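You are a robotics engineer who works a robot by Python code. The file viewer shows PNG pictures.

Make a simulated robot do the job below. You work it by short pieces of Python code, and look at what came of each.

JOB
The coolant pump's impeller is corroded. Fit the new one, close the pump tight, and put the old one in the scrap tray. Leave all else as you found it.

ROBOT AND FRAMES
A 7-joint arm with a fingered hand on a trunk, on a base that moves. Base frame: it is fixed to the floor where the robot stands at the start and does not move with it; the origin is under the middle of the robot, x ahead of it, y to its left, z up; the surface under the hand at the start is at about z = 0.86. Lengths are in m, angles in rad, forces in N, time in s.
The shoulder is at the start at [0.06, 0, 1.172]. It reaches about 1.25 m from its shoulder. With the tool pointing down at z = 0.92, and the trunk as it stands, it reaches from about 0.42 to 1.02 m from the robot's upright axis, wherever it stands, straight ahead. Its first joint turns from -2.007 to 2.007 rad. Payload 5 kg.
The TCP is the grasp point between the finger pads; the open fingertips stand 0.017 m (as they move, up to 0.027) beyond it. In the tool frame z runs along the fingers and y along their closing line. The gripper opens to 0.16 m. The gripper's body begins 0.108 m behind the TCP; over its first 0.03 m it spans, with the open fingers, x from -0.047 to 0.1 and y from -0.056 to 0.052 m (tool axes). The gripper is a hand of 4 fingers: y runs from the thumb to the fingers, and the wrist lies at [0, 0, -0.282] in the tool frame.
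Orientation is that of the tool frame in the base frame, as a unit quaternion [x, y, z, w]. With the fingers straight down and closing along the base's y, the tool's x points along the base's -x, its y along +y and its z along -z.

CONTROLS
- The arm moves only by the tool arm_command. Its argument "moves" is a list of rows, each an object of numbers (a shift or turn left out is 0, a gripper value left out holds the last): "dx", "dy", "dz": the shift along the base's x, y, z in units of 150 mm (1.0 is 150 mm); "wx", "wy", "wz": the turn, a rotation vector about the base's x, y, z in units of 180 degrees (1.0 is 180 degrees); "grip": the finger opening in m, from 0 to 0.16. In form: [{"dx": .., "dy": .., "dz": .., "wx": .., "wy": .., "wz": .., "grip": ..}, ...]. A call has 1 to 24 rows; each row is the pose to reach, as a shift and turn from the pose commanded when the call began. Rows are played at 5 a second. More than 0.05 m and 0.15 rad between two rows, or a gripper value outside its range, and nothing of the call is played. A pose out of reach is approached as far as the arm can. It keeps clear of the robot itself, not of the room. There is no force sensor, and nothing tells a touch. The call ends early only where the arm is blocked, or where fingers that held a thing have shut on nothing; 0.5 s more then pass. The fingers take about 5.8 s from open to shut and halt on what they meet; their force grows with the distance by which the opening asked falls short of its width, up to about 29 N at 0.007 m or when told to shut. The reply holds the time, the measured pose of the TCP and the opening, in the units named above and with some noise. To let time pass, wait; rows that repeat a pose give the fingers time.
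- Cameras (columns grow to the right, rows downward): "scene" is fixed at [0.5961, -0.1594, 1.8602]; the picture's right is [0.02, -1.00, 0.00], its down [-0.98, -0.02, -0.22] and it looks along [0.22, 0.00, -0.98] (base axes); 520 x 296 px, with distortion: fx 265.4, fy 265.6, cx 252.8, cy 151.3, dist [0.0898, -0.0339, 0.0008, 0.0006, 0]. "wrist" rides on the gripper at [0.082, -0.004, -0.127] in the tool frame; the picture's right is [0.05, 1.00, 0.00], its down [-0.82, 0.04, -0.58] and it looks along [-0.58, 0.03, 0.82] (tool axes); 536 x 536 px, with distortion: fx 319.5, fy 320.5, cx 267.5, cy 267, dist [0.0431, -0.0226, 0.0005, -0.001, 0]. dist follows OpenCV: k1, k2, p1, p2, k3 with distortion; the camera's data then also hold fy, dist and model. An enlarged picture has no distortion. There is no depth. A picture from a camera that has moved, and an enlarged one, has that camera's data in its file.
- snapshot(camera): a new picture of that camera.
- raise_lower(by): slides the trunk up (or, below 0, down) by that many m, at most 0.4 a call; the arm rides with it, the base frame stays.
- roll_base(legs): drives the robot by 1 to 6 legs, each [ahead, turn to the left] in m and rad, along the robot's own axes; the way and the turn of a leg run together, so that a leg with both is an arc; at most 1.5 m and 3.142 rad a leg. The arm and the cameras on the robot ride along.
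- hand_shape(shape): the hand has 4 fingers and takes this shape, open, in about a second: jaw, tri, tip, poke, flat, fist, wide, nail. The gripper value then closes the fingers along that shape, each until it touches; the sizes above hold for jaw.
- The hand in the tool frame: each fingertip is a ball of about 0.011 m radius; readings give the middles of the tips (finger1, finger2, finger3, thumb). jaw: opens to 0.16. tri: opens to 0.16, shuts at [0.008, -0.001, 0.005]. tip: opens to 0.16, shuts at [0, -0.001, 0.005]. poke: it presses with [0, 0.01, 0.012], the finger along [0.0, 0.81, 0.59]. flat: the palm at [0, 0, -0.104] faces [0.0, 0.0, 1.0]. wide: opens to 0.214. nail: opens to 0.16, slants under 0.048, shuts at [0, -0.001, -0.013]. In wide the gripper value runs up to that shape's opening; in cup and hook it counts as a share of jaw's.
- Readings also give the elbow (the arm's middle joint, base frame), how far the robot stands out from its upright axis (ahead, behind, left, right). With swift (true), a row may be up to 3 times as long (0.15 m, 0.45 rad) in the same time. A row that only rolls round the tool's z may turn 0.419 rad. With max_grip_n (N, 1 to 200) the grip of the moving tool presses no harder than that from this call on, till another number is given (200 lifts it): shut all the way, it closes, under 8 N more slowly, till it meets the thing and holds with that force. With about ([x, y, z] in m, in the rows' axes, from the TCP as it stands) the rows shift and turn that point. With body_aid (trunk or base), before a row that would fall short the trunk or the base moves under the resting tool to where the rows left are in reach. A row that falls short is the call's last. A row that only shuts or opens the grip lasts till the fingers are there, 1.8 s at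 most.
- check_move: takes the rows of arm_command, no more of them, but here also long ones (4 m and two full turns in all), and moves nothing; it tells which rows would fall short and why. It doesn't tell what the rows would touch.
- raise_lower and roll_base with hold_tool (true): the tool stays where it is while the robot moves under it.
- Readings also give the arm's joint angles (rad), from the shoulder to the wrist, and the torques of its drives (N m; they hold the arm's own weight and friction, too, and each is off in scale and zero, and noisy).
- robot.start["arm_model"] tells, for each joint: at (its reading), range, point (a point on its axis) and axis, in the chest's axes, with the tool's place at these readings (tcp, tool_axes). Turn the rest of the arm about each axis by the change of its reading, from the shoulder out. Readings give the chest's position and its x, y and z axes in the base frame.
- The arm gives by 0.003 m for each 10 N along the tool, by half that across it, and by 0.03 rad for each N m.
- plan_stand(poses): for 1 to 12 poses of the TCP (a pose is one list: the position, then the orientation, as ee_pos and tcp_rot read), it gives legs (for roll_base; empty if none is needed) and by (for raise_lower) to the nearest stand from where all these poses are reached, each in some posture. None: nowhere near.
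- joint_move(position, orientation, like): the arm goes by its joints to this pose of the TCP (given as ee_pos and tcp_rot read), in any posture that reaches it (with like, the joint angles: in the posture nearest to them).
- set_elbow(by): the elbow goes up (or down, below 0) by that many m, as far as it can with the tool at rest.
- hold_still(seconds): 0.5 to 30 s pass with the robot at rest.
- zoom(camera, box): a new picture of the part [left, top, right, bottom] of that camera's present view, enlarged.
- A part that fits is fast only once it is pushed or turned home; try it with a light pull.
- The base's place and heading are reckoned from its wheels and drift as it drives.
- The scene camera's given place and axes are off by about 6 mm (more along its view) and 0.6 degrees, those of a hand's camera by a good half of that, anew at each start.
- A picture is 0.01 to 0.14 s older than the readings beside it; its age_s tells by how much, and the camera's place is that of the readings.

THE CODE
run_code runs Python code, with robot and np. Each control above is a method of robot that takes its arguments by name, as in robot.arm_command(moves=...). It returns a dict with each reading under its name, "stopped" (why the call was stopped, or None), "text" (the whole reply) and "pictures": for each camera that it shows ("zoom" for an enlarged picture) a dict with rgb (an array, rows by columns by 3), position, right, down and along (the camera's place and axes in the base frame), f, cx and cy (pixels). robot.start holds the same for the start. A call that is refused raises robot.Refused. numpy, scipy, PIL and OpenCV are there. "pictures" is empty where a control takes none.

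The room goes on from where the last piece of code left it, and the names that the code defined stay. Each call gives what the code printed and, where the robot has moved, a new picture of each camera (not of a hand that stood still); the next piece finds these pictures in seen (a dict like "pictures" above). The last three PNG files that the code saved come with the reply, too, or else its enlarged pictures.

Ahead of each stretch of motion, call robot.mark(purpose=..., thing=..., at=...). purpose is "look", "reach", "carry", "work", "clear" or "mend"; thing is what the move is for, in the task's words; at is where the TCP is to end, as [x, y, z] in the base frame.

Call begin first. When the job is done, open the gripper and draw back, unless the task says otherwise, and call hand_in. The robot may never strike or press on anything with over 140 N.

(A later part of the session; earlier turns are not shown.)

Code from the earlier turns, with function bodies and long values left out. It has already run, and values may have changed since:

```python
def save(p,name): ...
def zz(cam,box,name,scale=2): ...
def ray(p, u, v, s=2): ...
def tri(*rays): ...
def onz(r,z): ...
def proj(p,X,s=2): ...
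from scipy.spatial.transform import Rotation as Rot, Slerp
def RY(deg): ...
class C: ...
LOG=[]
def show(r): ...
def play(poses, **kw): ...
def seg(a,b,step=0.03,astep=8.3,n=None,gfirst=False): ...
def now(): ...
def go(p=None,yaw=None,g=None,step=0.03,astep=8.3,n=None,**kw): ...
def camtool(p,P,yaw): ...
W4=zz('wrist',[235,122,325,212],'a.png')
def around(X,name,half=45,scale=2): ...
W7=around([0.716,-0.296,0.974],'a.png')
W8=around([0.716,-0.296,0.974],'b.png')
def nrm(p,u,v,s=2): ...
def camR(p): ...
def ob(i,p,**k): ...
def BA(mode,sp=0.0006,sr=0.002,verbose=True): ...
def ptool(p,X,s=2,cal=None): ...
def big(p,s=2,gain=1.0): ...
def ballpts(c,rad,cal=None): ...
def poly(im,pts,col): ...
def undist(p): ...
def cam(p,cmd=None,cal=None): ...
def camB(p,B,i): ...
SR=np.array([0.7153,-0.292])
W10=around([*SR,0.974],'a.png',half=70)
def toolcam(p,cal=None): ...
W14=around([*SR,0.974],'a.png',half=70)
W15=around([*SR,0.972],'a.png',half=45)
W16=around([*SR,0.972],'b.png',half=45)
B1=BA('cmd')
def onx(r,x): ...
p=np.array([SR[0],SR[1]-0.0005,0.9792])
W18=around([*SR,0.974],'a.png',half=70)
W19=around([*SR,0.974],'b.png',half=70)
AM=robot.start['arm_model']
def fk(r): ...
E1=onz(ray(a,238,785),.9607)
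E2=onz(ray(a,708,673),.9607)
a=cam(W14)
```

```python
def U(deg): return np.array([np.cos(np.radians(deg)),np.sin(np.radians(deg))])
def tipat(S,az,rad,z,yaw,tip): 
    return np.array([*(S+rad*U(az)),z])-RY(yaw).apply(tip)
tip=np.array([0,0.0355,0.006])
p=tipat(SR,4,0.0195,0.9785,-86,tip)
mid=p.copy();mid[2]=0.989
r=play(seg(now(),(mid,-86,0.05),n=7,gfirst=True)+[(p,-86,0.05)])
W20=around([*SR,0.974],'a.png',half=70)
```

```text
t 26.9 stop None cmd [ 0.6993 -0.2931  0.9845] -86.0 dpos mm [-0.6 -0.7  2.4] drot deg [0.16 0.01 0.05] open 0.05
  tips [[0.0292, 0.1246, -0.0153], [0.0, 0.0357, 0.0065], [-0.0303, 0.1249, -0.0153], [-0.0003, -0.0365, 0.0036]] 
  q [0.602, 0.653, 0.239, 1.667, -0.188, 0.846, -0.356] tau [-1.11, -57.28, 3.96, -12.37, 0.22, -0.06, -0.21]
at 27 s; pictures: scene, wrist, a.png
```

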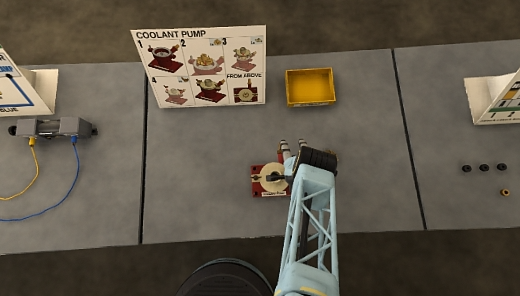

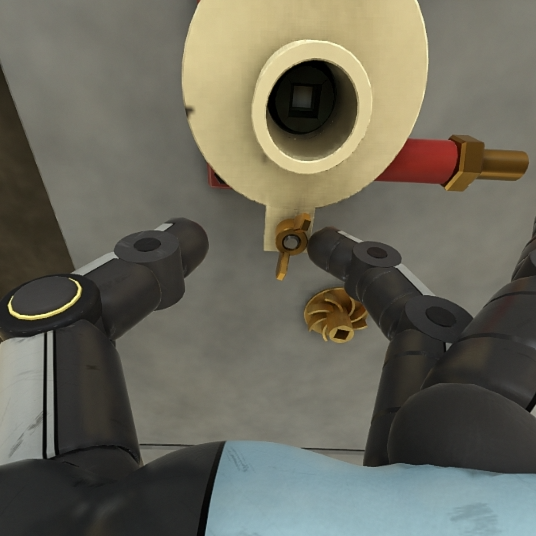

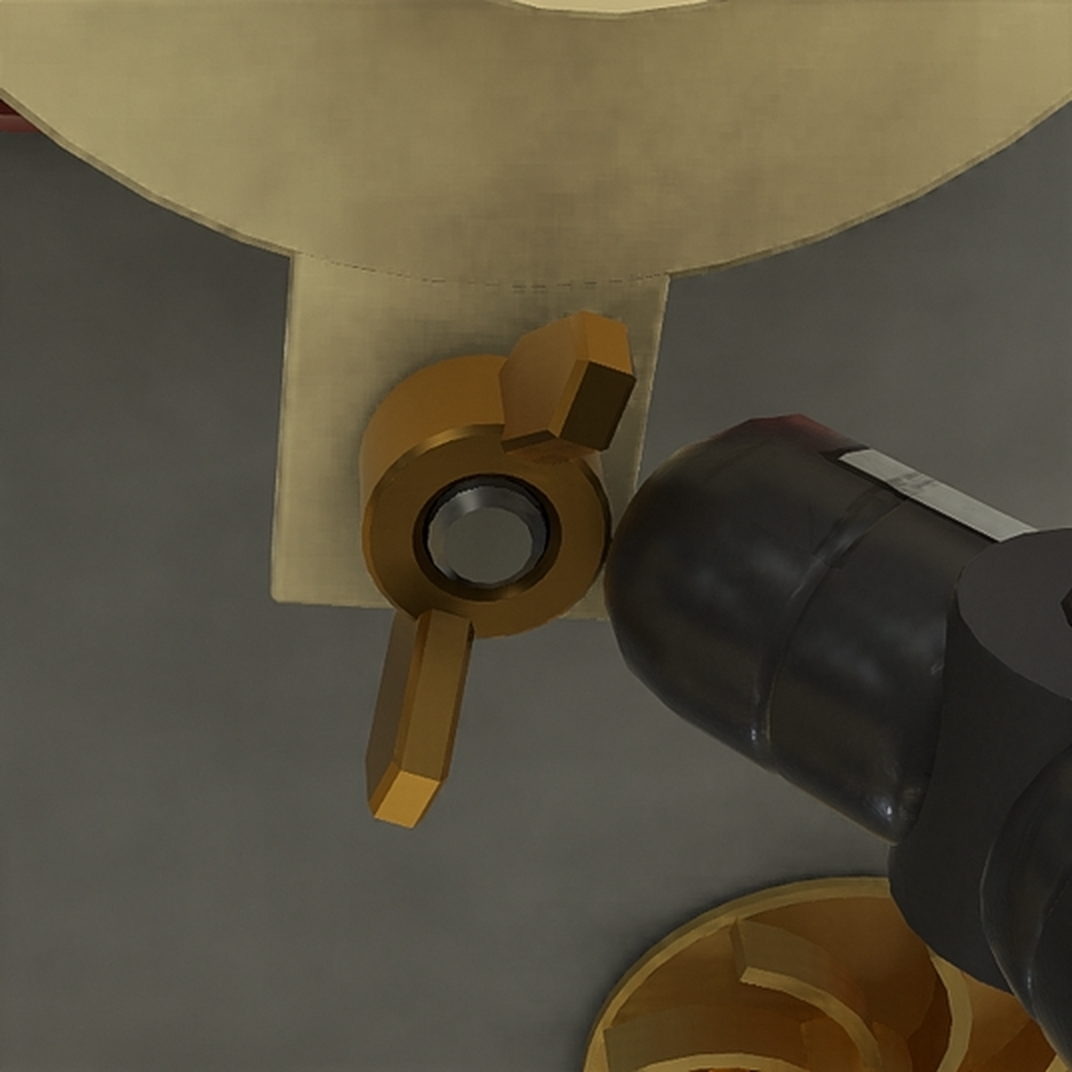

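```python
def circle(S,az0,az1,z0,z1,rad=0.0195,da=20,**kw):
    n=int(np.ceil(abs(az1-az0)/da))
    return play([(tipat(S,az0+(az1-az0)*k/n,rad,z0+(z1-z0)*k/n,C.yaw,tip),C.yaw,C.g) for k in range(1,n+1)],**kw)
r=circle(SR,4,184,0.978,0.9783,rad=0.019)
W21=around([*SR,0.974],'a.png',half=70)
```

```text
t 29.2 stop None cmd [ 0.6609 -0.2958  0.9843] -86.0 dpos mm [-1.2  2.1  1.4] drot deg [0.24 0.09 0.46] open 0.0485
  tips [[0.0292, 0.1246, -0.0153], [0.0, 0.0316, 0.0052], [-0.0303, 0.1249, -0.0153], [-0.0003, -0.0365, 0.0036]] 
  q [0.637, 0.6, 0.239, 1.766, -0.182, 0.799, -0.391] tau [3.17, -52.42, 0.31, -11.9, -0.43, -0.44, 0.03]
at 30 s; pictures: scene, wrist, a.png
```

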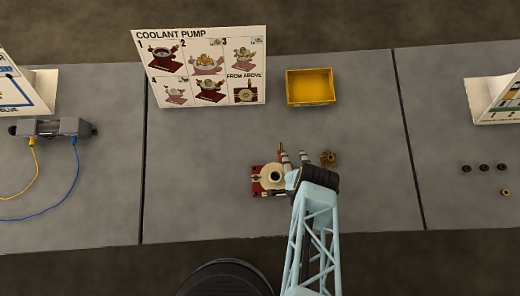

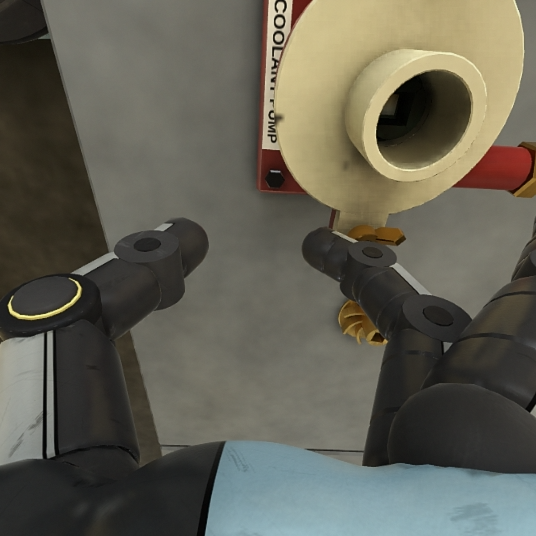

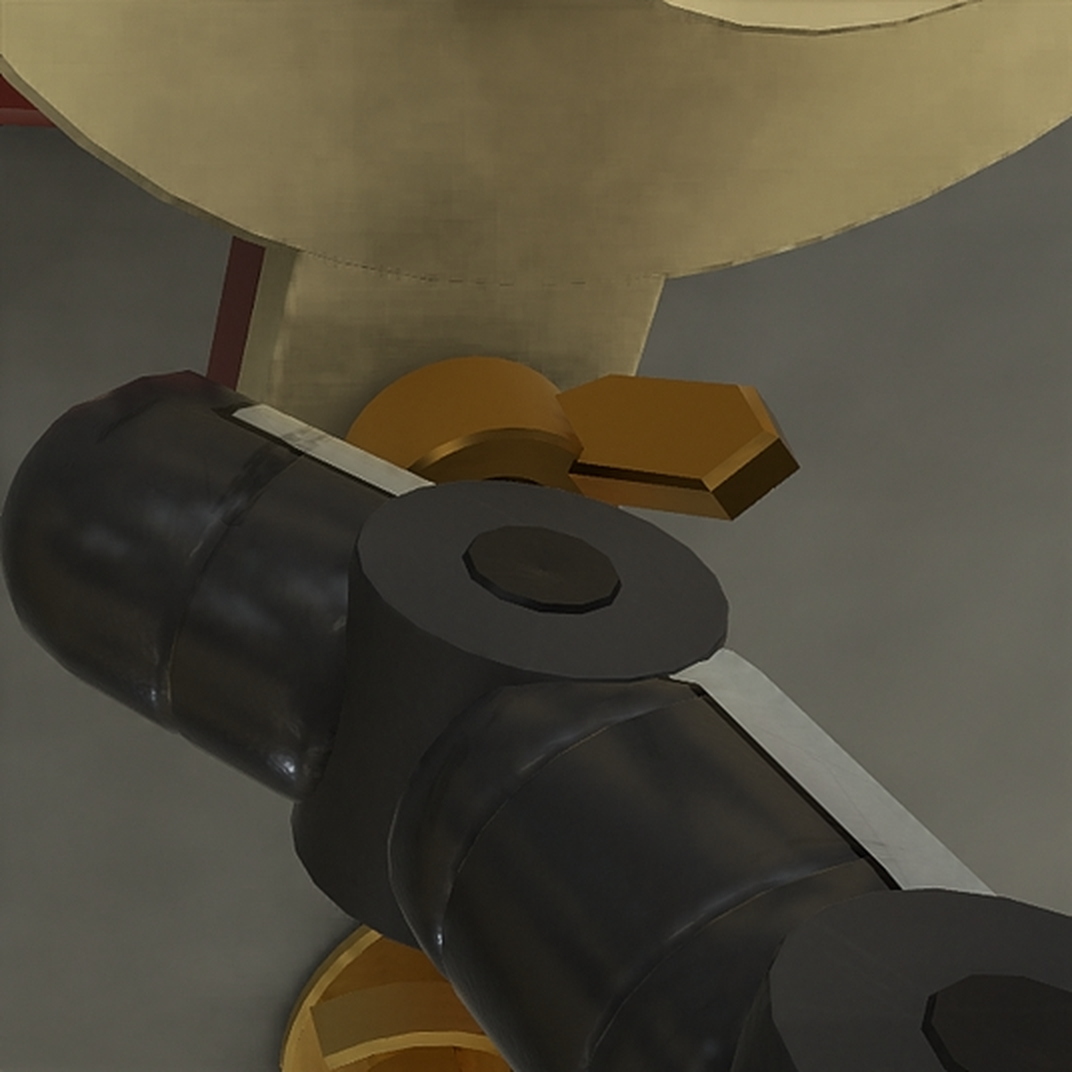

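```python
r=circle(SR+[0.002,0],184,364,0.978,0.9788,rad=0.017)
W21=around([*SR,0.974],'a.png',half=70)
```

```text
t 31.8 stop None cmd [ 0.6988 -0.2933  0.9848] -86.0 dpos mm [ 0.9 -0.3  1.6] drot deg [-0.16 -0.01 -0.11] open 0.0574
  tips [[0.0292, 0.1246, -0.0153], [-0.001, 0.044, 0.0073], [-0.0303, 0.1249, -0.0153], [-0.0003, -0.0365, 0.0036]] 
  q [0.59, 0.651, 0.225, 1.667, -0.187, 0.841, -0.353] tau [0.39, -56.31, 2.51, -11.14, 0.04, 1.03, -0.22]
at 32 s; pictures: scene, wrist, a.png
```

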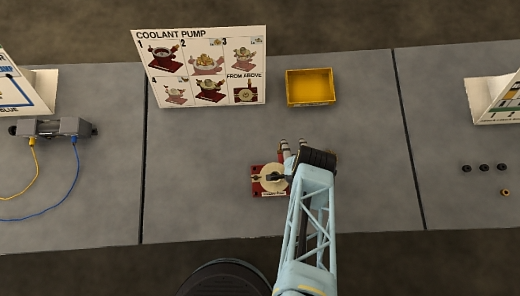

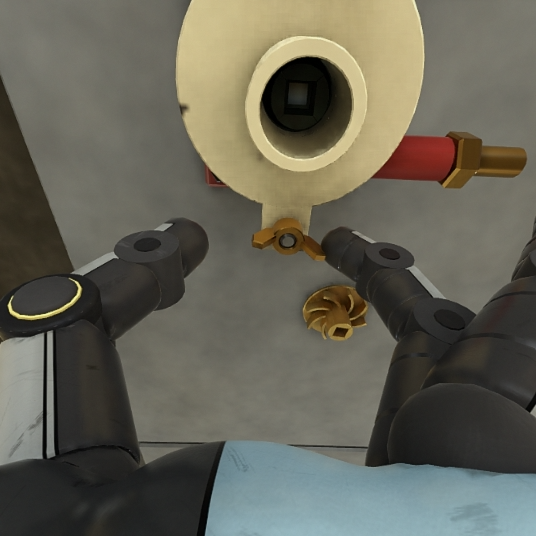

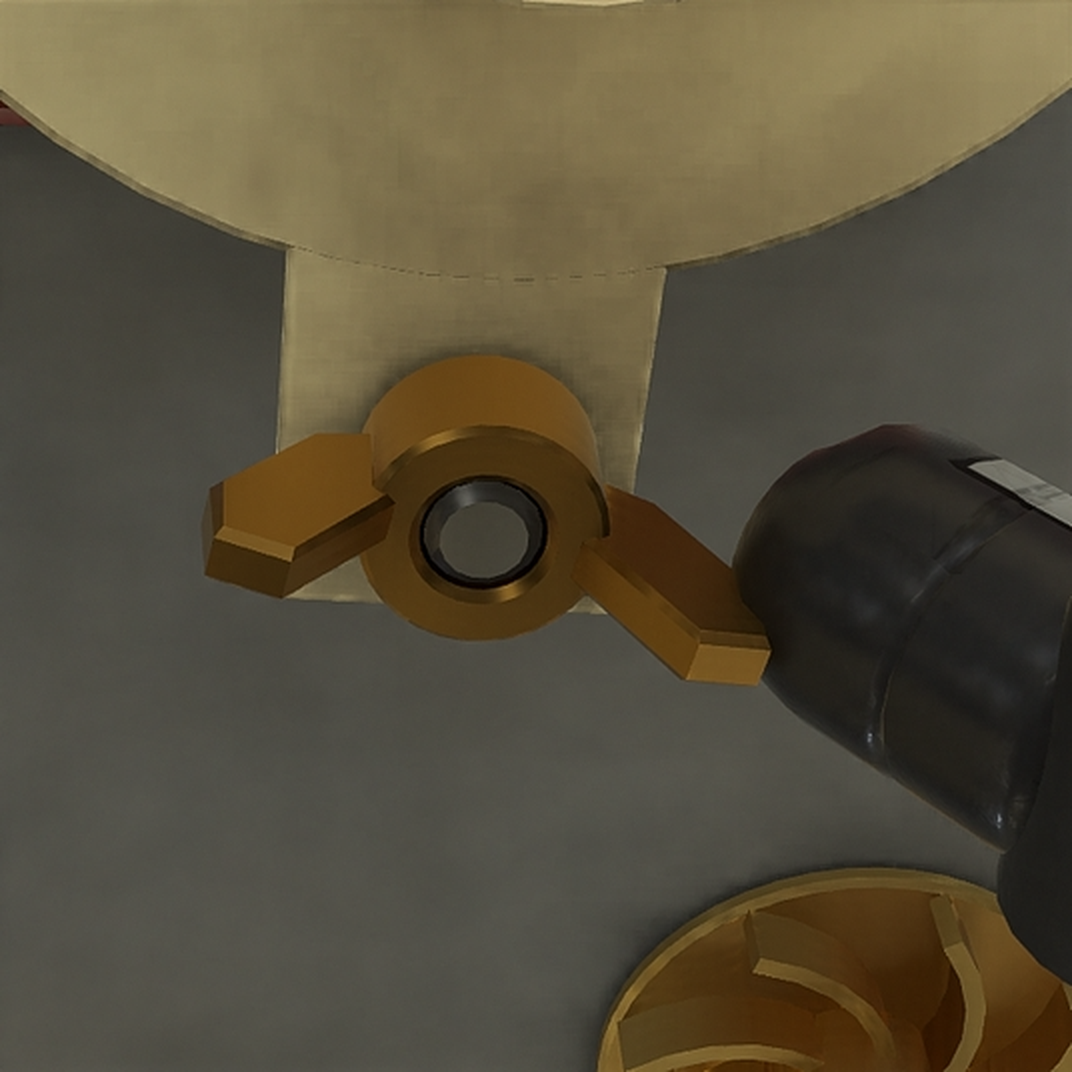

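```python
ZS=0.9734
def nutpose(W,S,stud,w1,w2):
    a=cam(W); off=np.array([*S,ZS])-onz(ray(a,*stud),ZS); a['position']=a['position']+off
    best=None
    for z in np.arange(0.975,1.0,0.00002):
        A=onz(ray(a,*w1),z);B=onz(ray(a,*w2),z);e=np.linalg.norm((A+B)[:2]/2-S)
        if best is None or e<best[0]: best=(e,z,np.degrees(np.arctan2(*(A-B)[1::-1])),np.linalg.norm(A-B))
    print('wingtop over stud %.2f mm  az %.1f  span %.1f err %.2f'%((best[1]-ZS)*1000,best[2],best[3]*1000,best[0]*1000),'camoff',np.round(off*1000,1))
nutpose(W7,SR,(380,509),(93,558),(667,567));nutpose(W8,SR,(414,630),(404,969),(422,394));nutpose(W10,SR,(439,571),(430,831),(443,412))
nutpose(W15,SR,(413,559),(60,611),(760,675));nutpose(W16,SR,(384,609),(377,984),(385,368))
nutpose(W20,SR,(487,543),(409,799),(599,406))
nutpose(W21,SR,(483,540),(250,568),(728,664))
W22=around([SR[0]-0.003,SR[1],0.974],'a.png',half=42)
```

```text
wingtop over stud 7.48 mm  az 93.8  span 32.0 err 0.27 camoff [ 0.3 -0.2  0. ]
wingtop over stud 7.18 mm  az 94.0  span 32.1 err 0.07 camoff [0.  0.4 0. ]
wingtop over stud 7.72 mm  az 94.0  span 31.8 err 0.04 camoff [-0.7  0.5  0. ]
wingtop over stud 8.04 mm  az 76.8  span 32.0 err 0.14 camoff [0.  0.1 0. ]
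wingtop over stud 7.98 mm  az 77.1  span 32.0 err 0.04 camoff [-0.2 -0.1  0. ]
wingtop over stud 8.74 mm  az -103.0  span 31.9 err 0.23 camoff [-1.4 -0.4  0. ]
wingtop over stud 9.52 mm  az 173.5  span 31.8 err 0.10 camoff [ 0.9 -0.7  0. ]
at 32 s; pictures: a.png
```

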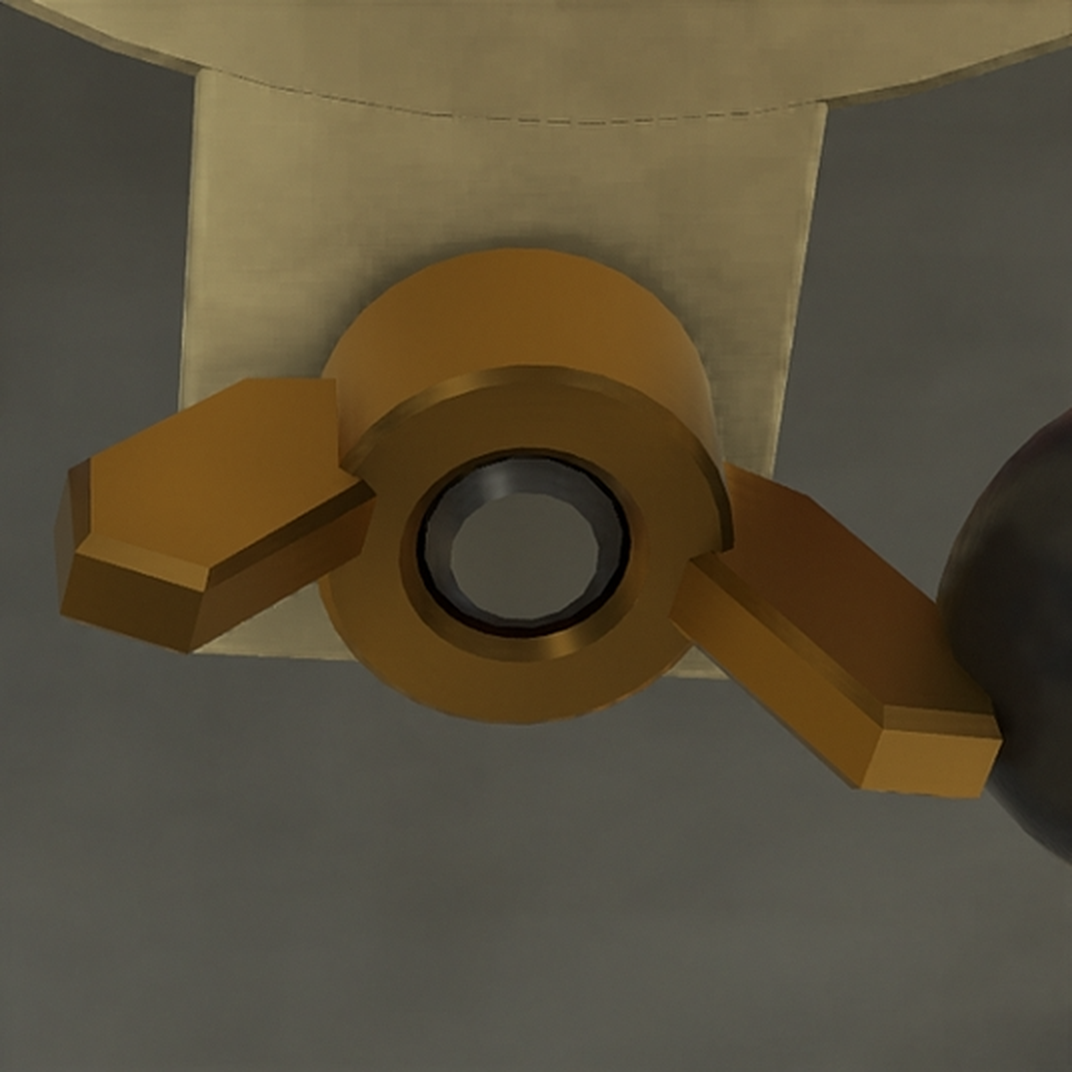

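```python
a=cam(W22); a['position']=a['position']+np.array([*SR,ZS])-onz(ray(a,526,556),ZS)
n=np.array([*U(83.5),0]);t_=np.array([*U(173.5),0]);c=np.array([*SR,0.9607+0.0021])+n*0.002
for q in [(335,380),(246,379),(91,458),(92,533),(210,568),(342,468)]:
    o,d=ray(a,*q);X=o+d*((c-o)@n)/(d@n);print(round((X-c)@t_*1000,1),round((X-c)[2]*1000,1))
def crankpt(S,az,z,sg,dr=0.006,dt=0.007,rad=0.019):
    ey=U(C.yaw+90);ex=U(C.yaw)
    f=-dr*U(az)+dt*sg*U(az+90)
    off=ey*(f@ey)+ex*(f@ex)*0.15
    return tipat(S+off,az,rad,z,C.yaw,tip)
def crank(S,az0,az1,z0,z1,da=22.5,**kw):
    n=int(np.ceil(abs(az1-az0)/da-1e-9));sg=np.sign(az1-az0)
    r=play([(crankpt(S,az0+(az1-az0)*k/n,z0+(z1-z0)*k/n,sg,**kw),C.yaw,C.g) for k in range(1,n+1)])
    b=C.p+RY(C.yaw).apply(r['fingertips'][1]);d=b[:2]-S
    print('  finger at r %.1f az %.0f z %.4f'%(np.linalg.norm(d)*1000,np.degrees(np.arctan2(d[1],d[0]))%360,b[2]))
    return r
r=crank(SR,4,184,0.977,0.977)
W21=around([*SR,0.974],'a.png',half=70,scale=1)
r=crank(SR,184,274,0.977,0.9773)
W21=around([*SR,0.974],'b.png',half=70,scale=1)
```

```text
8.3 2.9
12.1 4.4
18.3 13.4
18.1 19.0
13.5 19.8
8.2 10.1
t 34.3 stop None cmd [ 0.667  -0.2964  0.983 ] -86.0 dpos mm [0.1 1.5 3.3] drot deg [ 0.01 -0.16  0.46] open 0.0478
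  tips [[0.0292, 0.1246, -0.0153], [0.0006, 0.0318, 0.0061], [-0.0303, 0.1249, -0.0153], [0.0008, -0.0375, 0.0039]] 
  q [0.621, 0.606, 0.229, 1.756, -0.18, 0.799, -0.384] tau [2.09, -52.28, -1.27, -13.89, -0.54, -1.14, -0.06]
  finger at r 16.7 az 186 z 0.9769
t 35.6 stop None cmd [ 0.6881 -0.312   0.9833] -86.0 dpos mm [-6.8 11.2  4.6] drot deg [-0.16 -0.01  1.84] open 0.0425
  tips [[0.0292, 0.1246, -0.0153], [0.0002, 0.0205, 0.0025], [-0.0303, 0.1249, -0.0153], [0.0008, -0.0375, 0.0039]] 
  q [0.635, 0.641, 0.251, 1.698, -0.204, 0.833, -0.393] tau [11.28, -56.57, -7.03, -26.26, -2.08, -6.28, 0.45]
  finger at r 19.6 az 250 z 0.9808
at 36 s; pictures: scene, wrist, a.png, b.png
```

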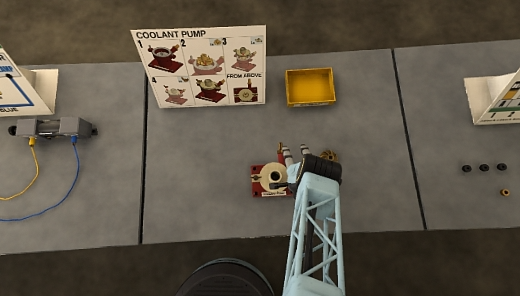

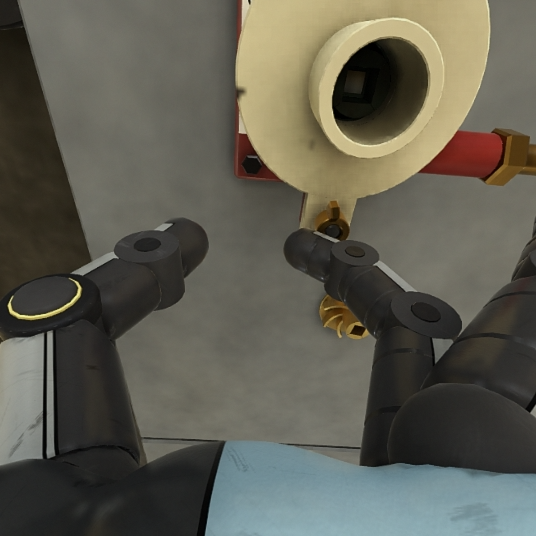

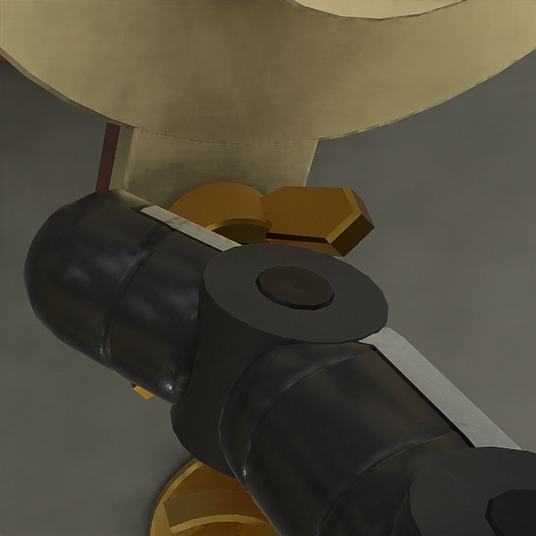

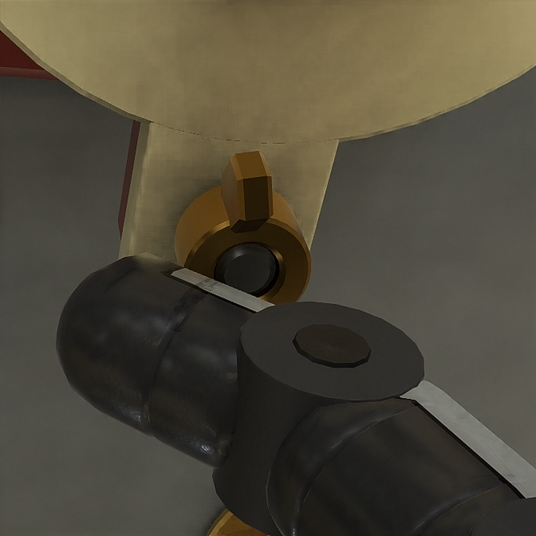

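```python
W23=around([*SR,0.974],'a.png',half=45)
robot.mark(purpose='mend',thing='right wing nut: free the finger from its wing',at=[*SR,1.004])
p1=C.p+[-0.012,0.007,0.001];p2=C.p+[-0.023,0.010,0.003];p3=p2+[0,0,0.018]
r=play([(p1,C.yaw,C.g),(p2,C.yaw,C.g),(p3,C.yaw,C.g)]+seg((p3,C.yaw,C.g),([*SR,1.004],C.yaw,0.03),n=3,gfirst=True))
W24=around([*SR,0.974],'b.png',half=45)
```

```text
t 38.8 stop None cmd [ 0.7153 -0.292   1.004 ] -86.0 dpos mm [-0.6 -2.1  1.3] drot deg [-0.17  0.16 -0.11] open 0.0338
  tips [[0.03, 0.1239, -0.0152], [-0.0001, 0.0266, 0.0058], [-0.03, 0.1236, -0.015], [-0.0003, -0.0291, 0.004]] 
  q [0.588, 0.656, 0.241, 1.613, -0.192, 0.897, -0.344] tau [0.81, -57.5, 3.16, -11.86, 0.08, -0.13, -0.2]
at 39 s; pictures: scene, wrist, a.png, b.png
```

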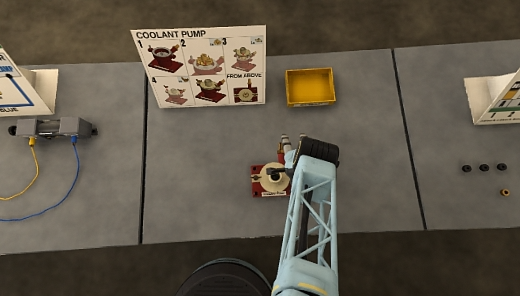

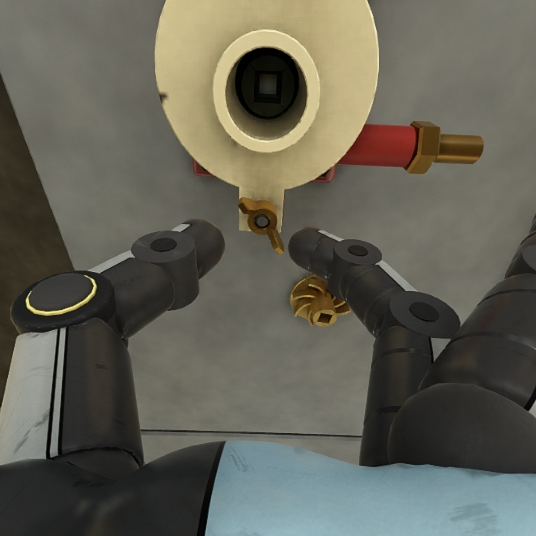

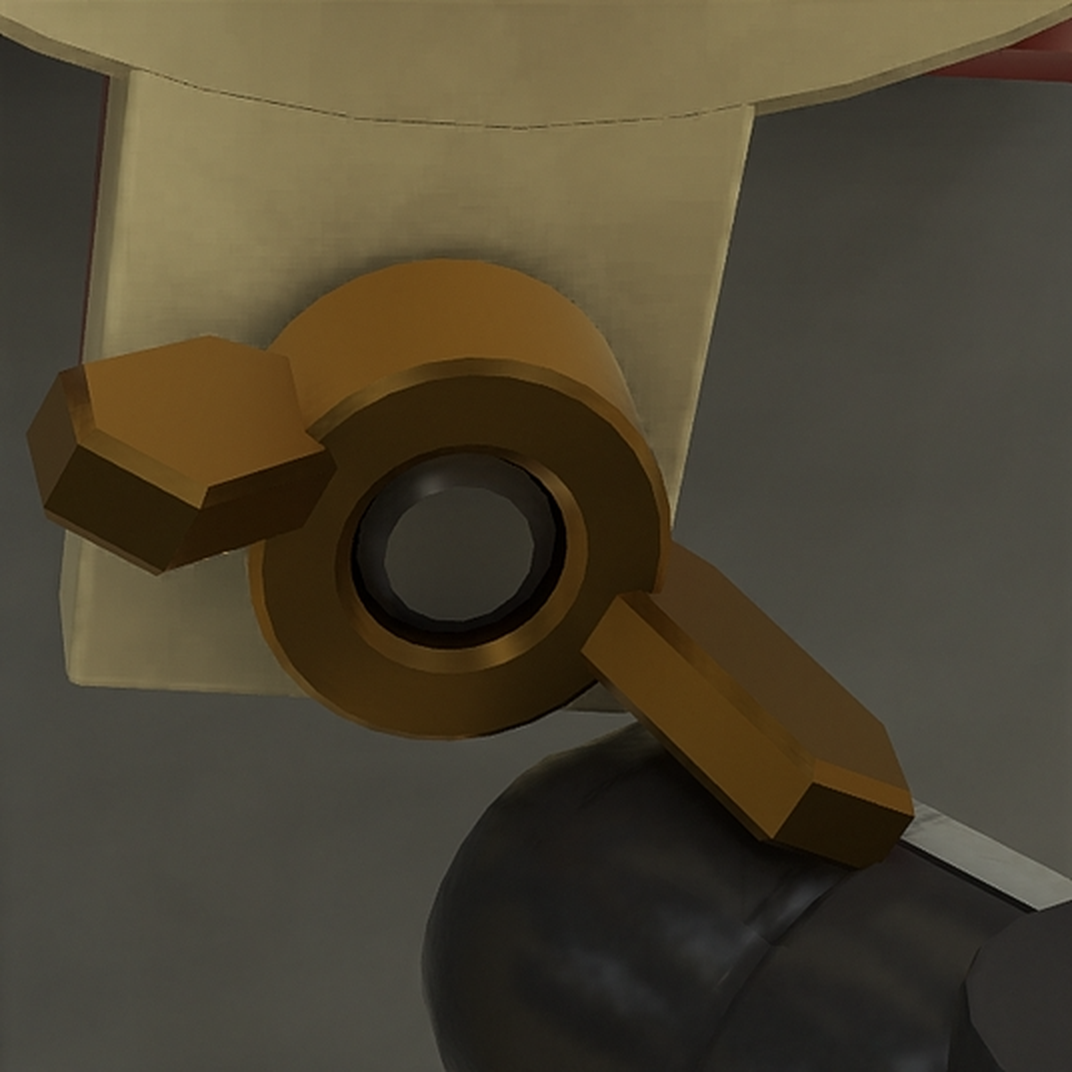

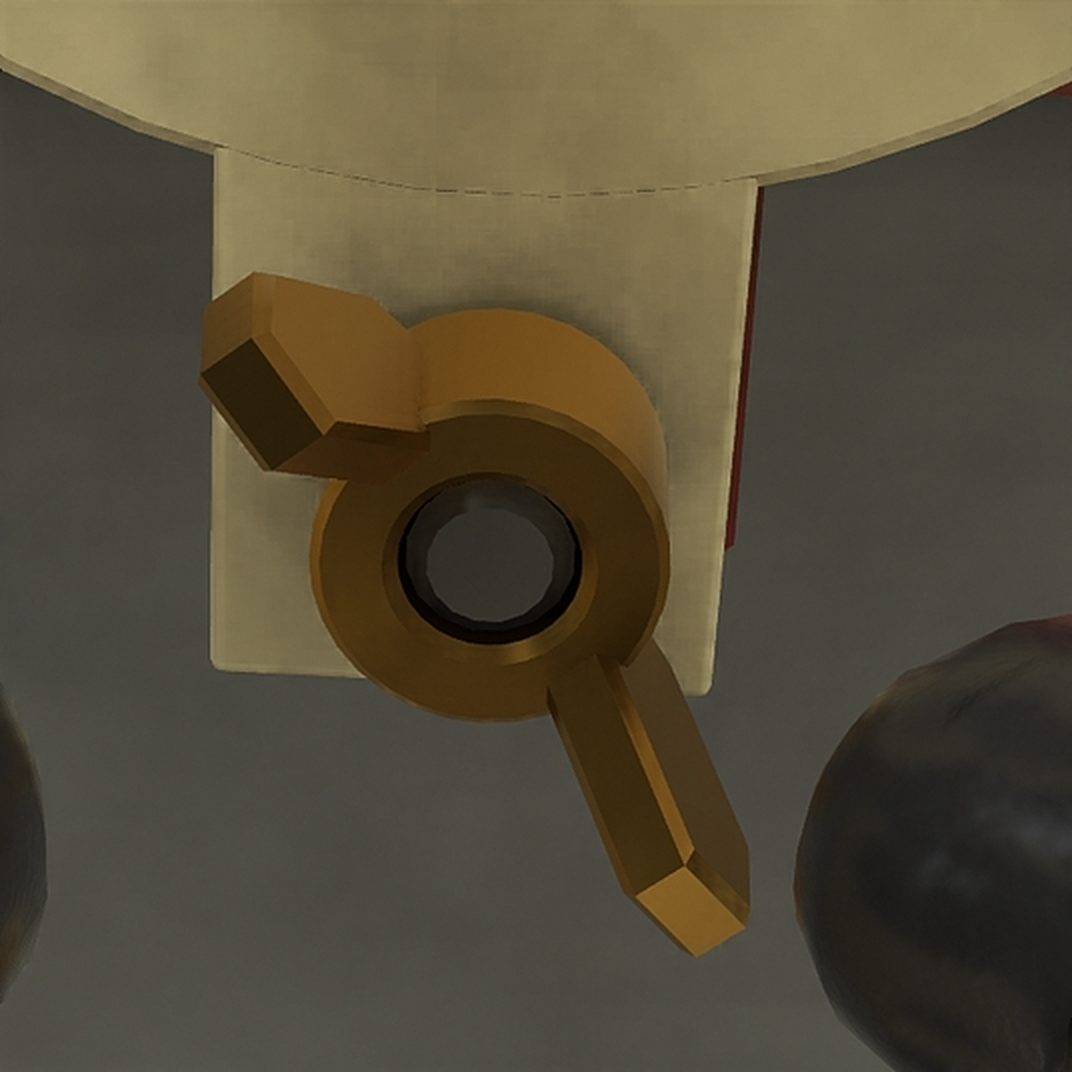

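```python
nutpose(W23,SR,(459,554),(123,509),(842,826));nutpose(W24,SR,(490,564),(262,403),(691,910))
nutpose(W22,SR,(526,556),(134,602),(930,763))
print(C.r['text'])
for t in (-60,-100,-130,-160): 
    pass
print(robot.check_move(moves=[dict(wz=-110/180),dict(wz=-220/180),dict(wz=-240/180),dict(wz=-260/180)])['text'])
```

```text
wingtop over stud 10.06 mm  az 161.5  span 31.8 err 0.03 camoff [-0.3 -0.   0. ]
wingtop over stud 10.00 mm  az 133.1  span 32.1 err 0.04 camoff [-1.9 -1.9  0. ]
wingtop over stud 9.48 mm  az 173.4  span 31.8 err 0.06 camoff [ 0.8 -0.7  0. ]
time: 38.8
ee_pos: [0.7147, -0.2941, 1.0053]
tcp_rot: [0.683, 0.731, -0.002, 0.0]
opening: 0.0338
shape: tip
fingertips: [[0.03, 0.1239, -0.0152], [-0.0001, 0.0266, 0.0058], [-0.03, 0.1236, -0.015], [-0.0003, -0.0291, 0.004]]
joint angles: [0.588, 0.656, 0.241, 1.613, -0.192, 0.897, -0.344]
joint torques: [0.81, -57.5, 3.16, -11.86, 0.08, -0.13, -0.2]
elbow: [0.3482, -0.1788, 1.5408]
joints allow a turn about the tool's z of: [4.189, -3.316]
trunk travel left (down, up): [-0.527, 0.463]
robot x, y, heading: [0.0004, 0.0019, -0.002]
stands out: [0.856, 0.31, 0.35, 0.35]
chest position: [-0.0003, -0.0005, 1.1719]
chest axes: [[1.0, 0.0, -0.0001], [0.0, 1.0, 0.0001], [0.0001, -0.0001, 1.0]]
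would fall short: row 4 (row 4: joint 7 at its end (1 is at the shoulder); short by 0.0 m and 0.192 rad; another posture of the arm reaches the last pose; with body_aid the robot looks for a place from which the rows are in reach)
fingertips at the last pose, as now bent (base frame): [[0.656, -0.178, 1.02], [0.709, -0.267, 0.999], [0.715, -0.164, 1.02], [0.723, -0.32, 1.001]]
at 39 s; pictures: scene, wrist
```

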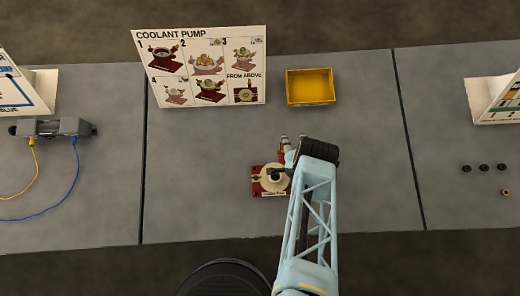

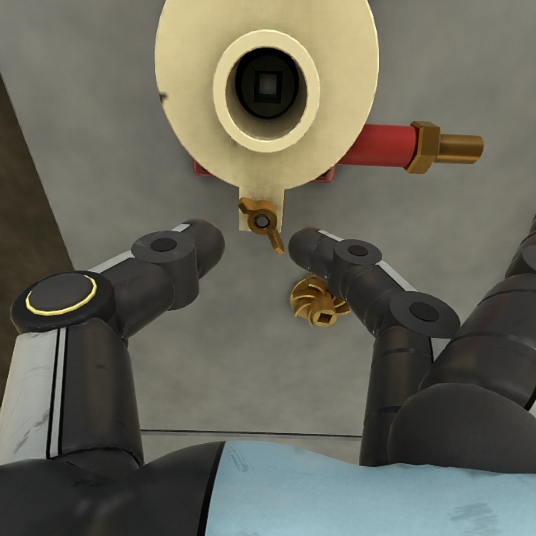

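```python
robot.mark(purpose='work',thing='right wing nut: unscrew',at=[*SR,0.991])
r=go(yaw=-212,g=0.007,astep=21,max_grip_n=15)
r=go([*SR,0.9905],step=0.007)
W25=around([*SR,0.974],'a.png',half=70)
```

```text
t 40.5 stop None cmd [ 0.7153 -0.292   1.004 ] -212.0 dpos mm [-0.8 -0.3  2.1] drot deg [-0.25 -0.05 -0.52] open 0.0085
  tips [[0.0299, 0.1251, -0.0146], [-0.0001, 0.0146, 0.0061], [-0.0298, 0.1248, -0.0149], [-0.0002, -0.0162, 0.0049]] 
  q [0.216, 0.658, -0.288, 1.618, 0.222, 0.897, 1.552] tau [0.45, -57.58, -5.85, -12.44, -0.07, -0.1, -0.32]
t 41.3 stop None cmd [ 0.7153 -0.292   0.9905] -212.0 dpos mm [0.7 1.5 1.1] drot deg [-0.19  0.17 -0.16] open 0.0066
  tips [[0.0299, 0.1251, -0.0146], [-0.0005, 0.0154, 0.0062], [-0.0298, 0.1248, -0.0149], [-0.0002, -0.0162, 0.0049]] 
  q [0.218, 0.674, -0.283, 1.623, 0.225, 0.874, 1.545] tau [0.7, -58.0, -4.78, -12.41, -0.1, -0.07, -0.23]
at 41 s; pictures: scene, wrist, a.png
```

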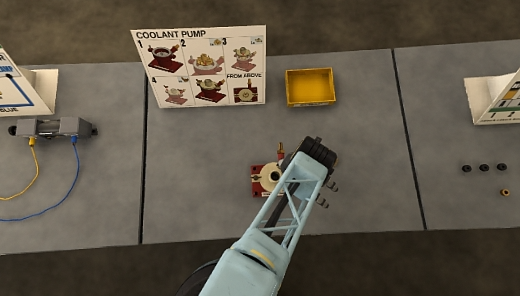

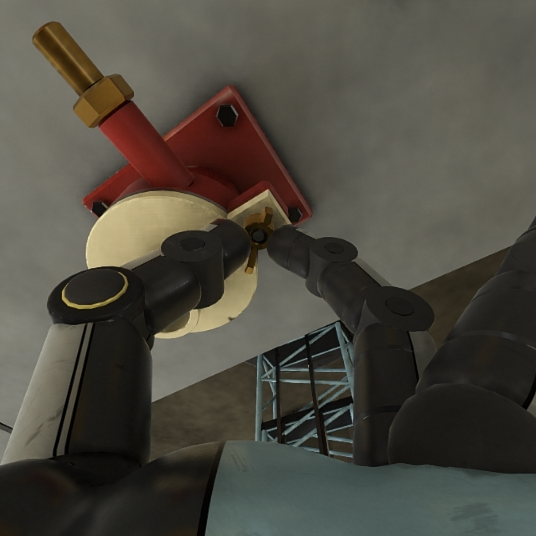

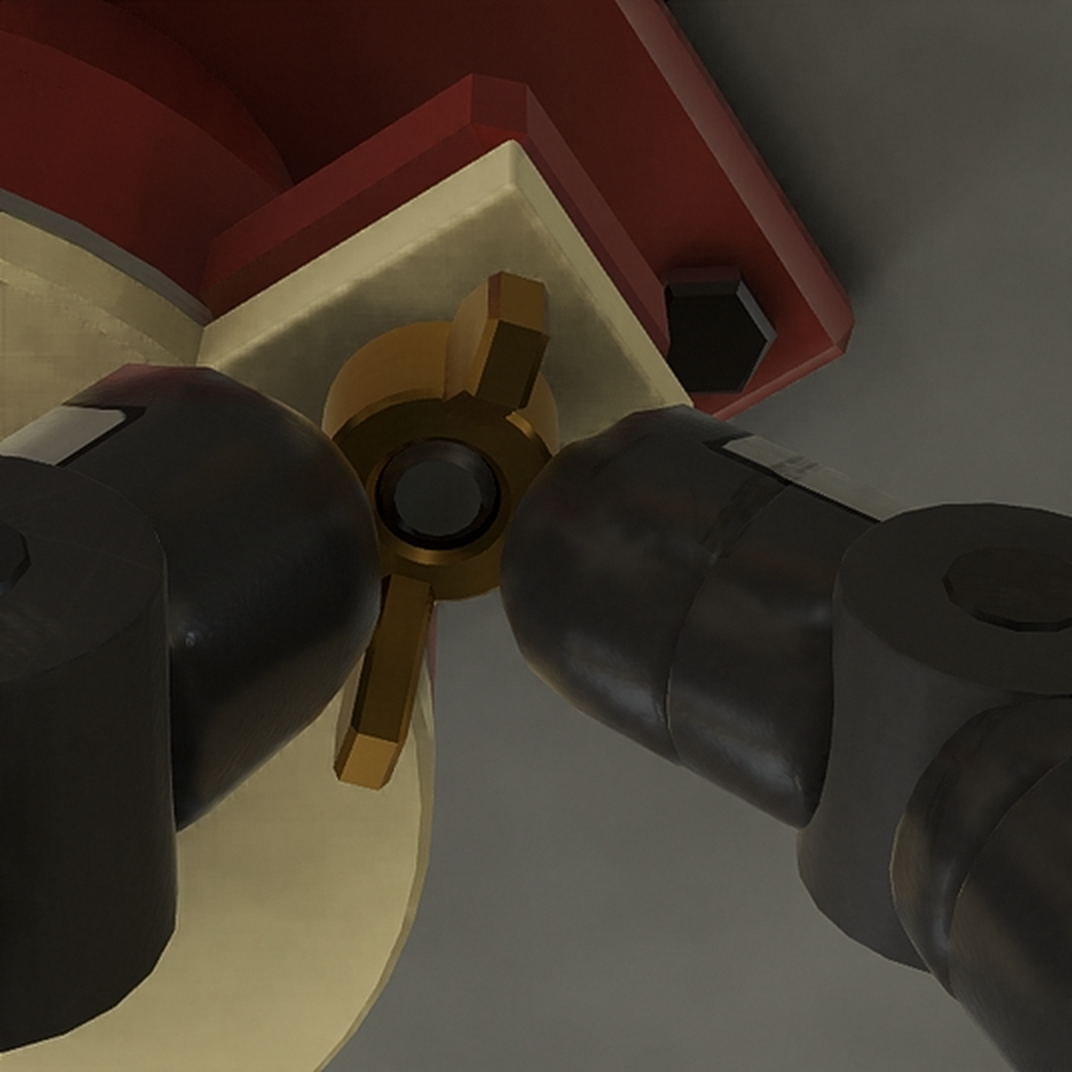

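```python
r=go(yaw=-50,astep=20.5)
W26=around([*SR,0.974],'a.png',half=70)
```

```text
t 43.4 stop None cmd [ 0.7153 -0.292   0.9905] -50.0 dpos mm [0.1 0.2 1.7] drot deg [-0.05 -0.1   0.35] open 0.0075
  tips [[0.0299, 0.1251, -0.0146], [-0.0005, 0.0154, 0.0062], [-0.0298, 0.1248, -0.0149], [-0.0002, -0.0162, 0.0049]] 
  q [0.695, 0.691, 0.396, 1.623, -0.321, 0.89, -0.881] tau [-0.39, -53.54, 5.08, -10.92, 0.43, 0.09, -0.16]
at 43 s; pictures: scene, wrist, a.png
```

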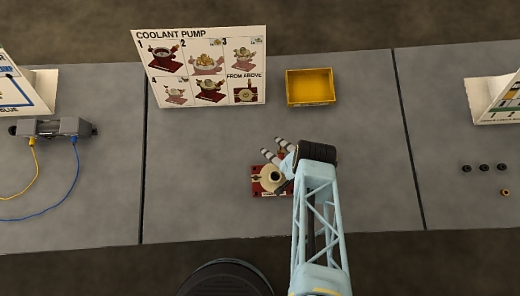

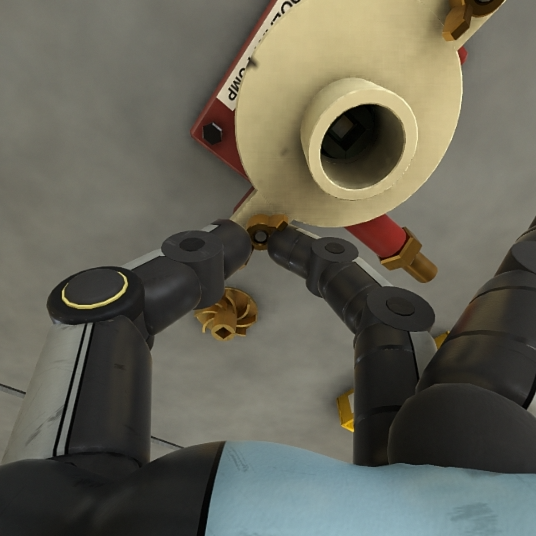

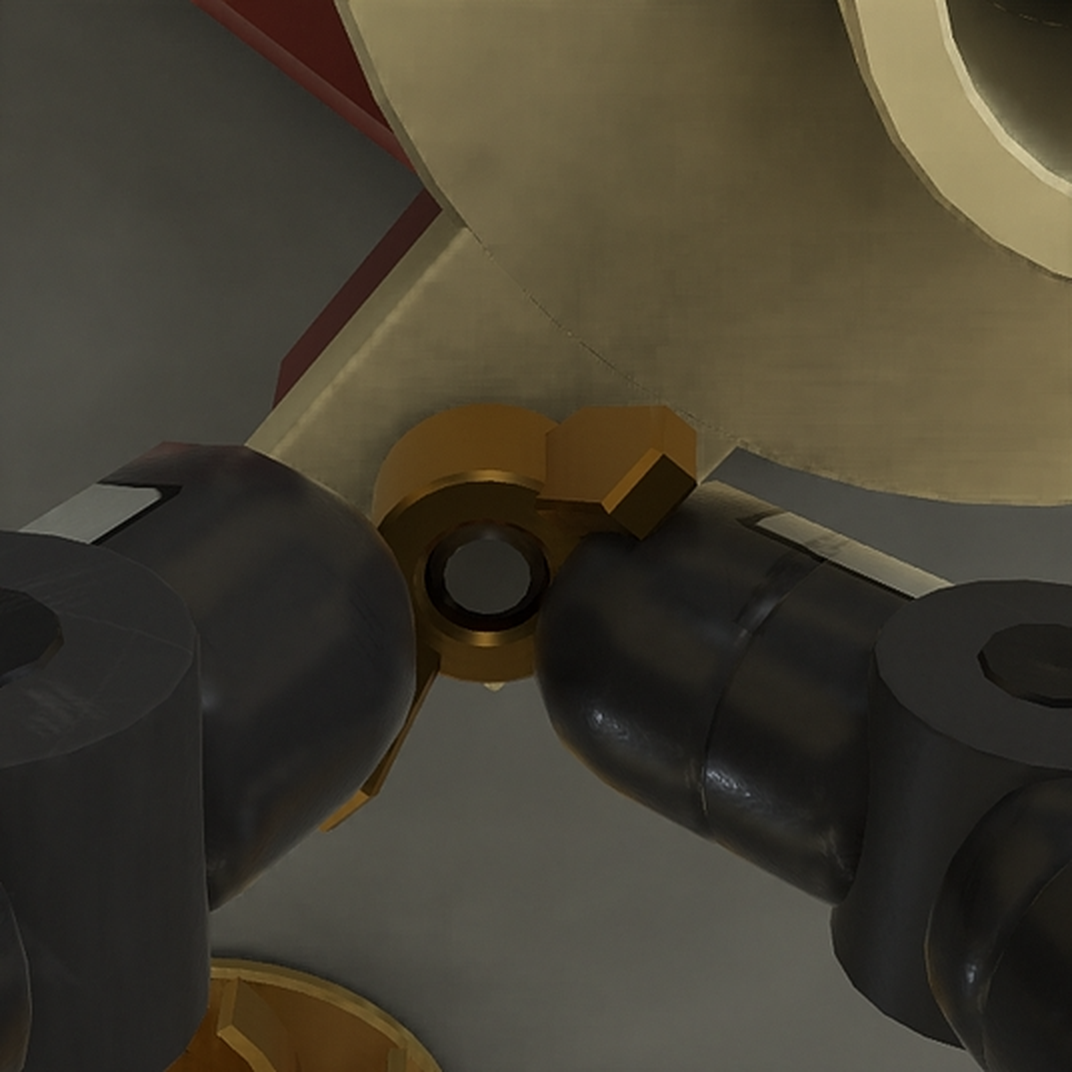

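```python
def roll(S,y0,y1,z0,z1,astep=22):
    # first row carries the small height change, the rest only roll
    sg=np.sign(y1-y0);p=np.array([*S,z1])
    return [(p,y0+8*sg,C.g)]+seg((p,y0+8*sg,C.g),(p,y1,C.g),astep=astep)
r=play(roll(SR,C.yaw,80,0,0.9912))
W26=around([*SR,0.974],'a.png',half=70,scale=1)
p=np.array([*SR,1.007])
r=play([(p-[0,0,0.006],C.yaw-4,C.g),(p,C.yaw-12,C.g)]+seg((p,C.yaw-12,C.g),(p,-302,C.g),astep=23.5))
W27=around([*SR,0.974],'b.png',half=45)
```

```text
t 45.3 stop None cmd [ 0.7153 -0.292   0.9912] 80.0 dpos mm [0.  0.1 0.9] drot deg [0.   0.   0.27] open 0.0078
  tips [[0.0299, 0.1251, -0.0146], [0.0003, 0.0128, 0.0055], [-0.0298, 0.1248, -0.0149], [-0.0002, -0.0162, 0.0049]] 
  q [1.007, 0.86, 0.906, 1.621, -0.761, 1.047, -2.841] tau [1.52, -54.42, 12.32, -9.29, -0.13, 0.16, -0.12]
t 49.8 stop None cmd [ 0.7153 -0.292   1.007 ] -302.0 dpos mm [0.8 0.1 1.4] drot deg [ 0.17 -0.3  -0.2 ] open 0.0084
  tips [[0.0299, 0.1251, -0.0146], [-0.0005, 0.0138, 0.0059], [-0.0298, 0.1248, -0.0149], [0.0, -0.0164, 0.0039]] 
  q [-0.003, 0.724, -0.623, 1.614, 0.497, 0.963, 2.916] tau [0.26, -55.86, -10.17, -10.91, 0.02, 0.0, -0.26]
at 50 s; pictures: scene, wrist, a.png, b.png
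```

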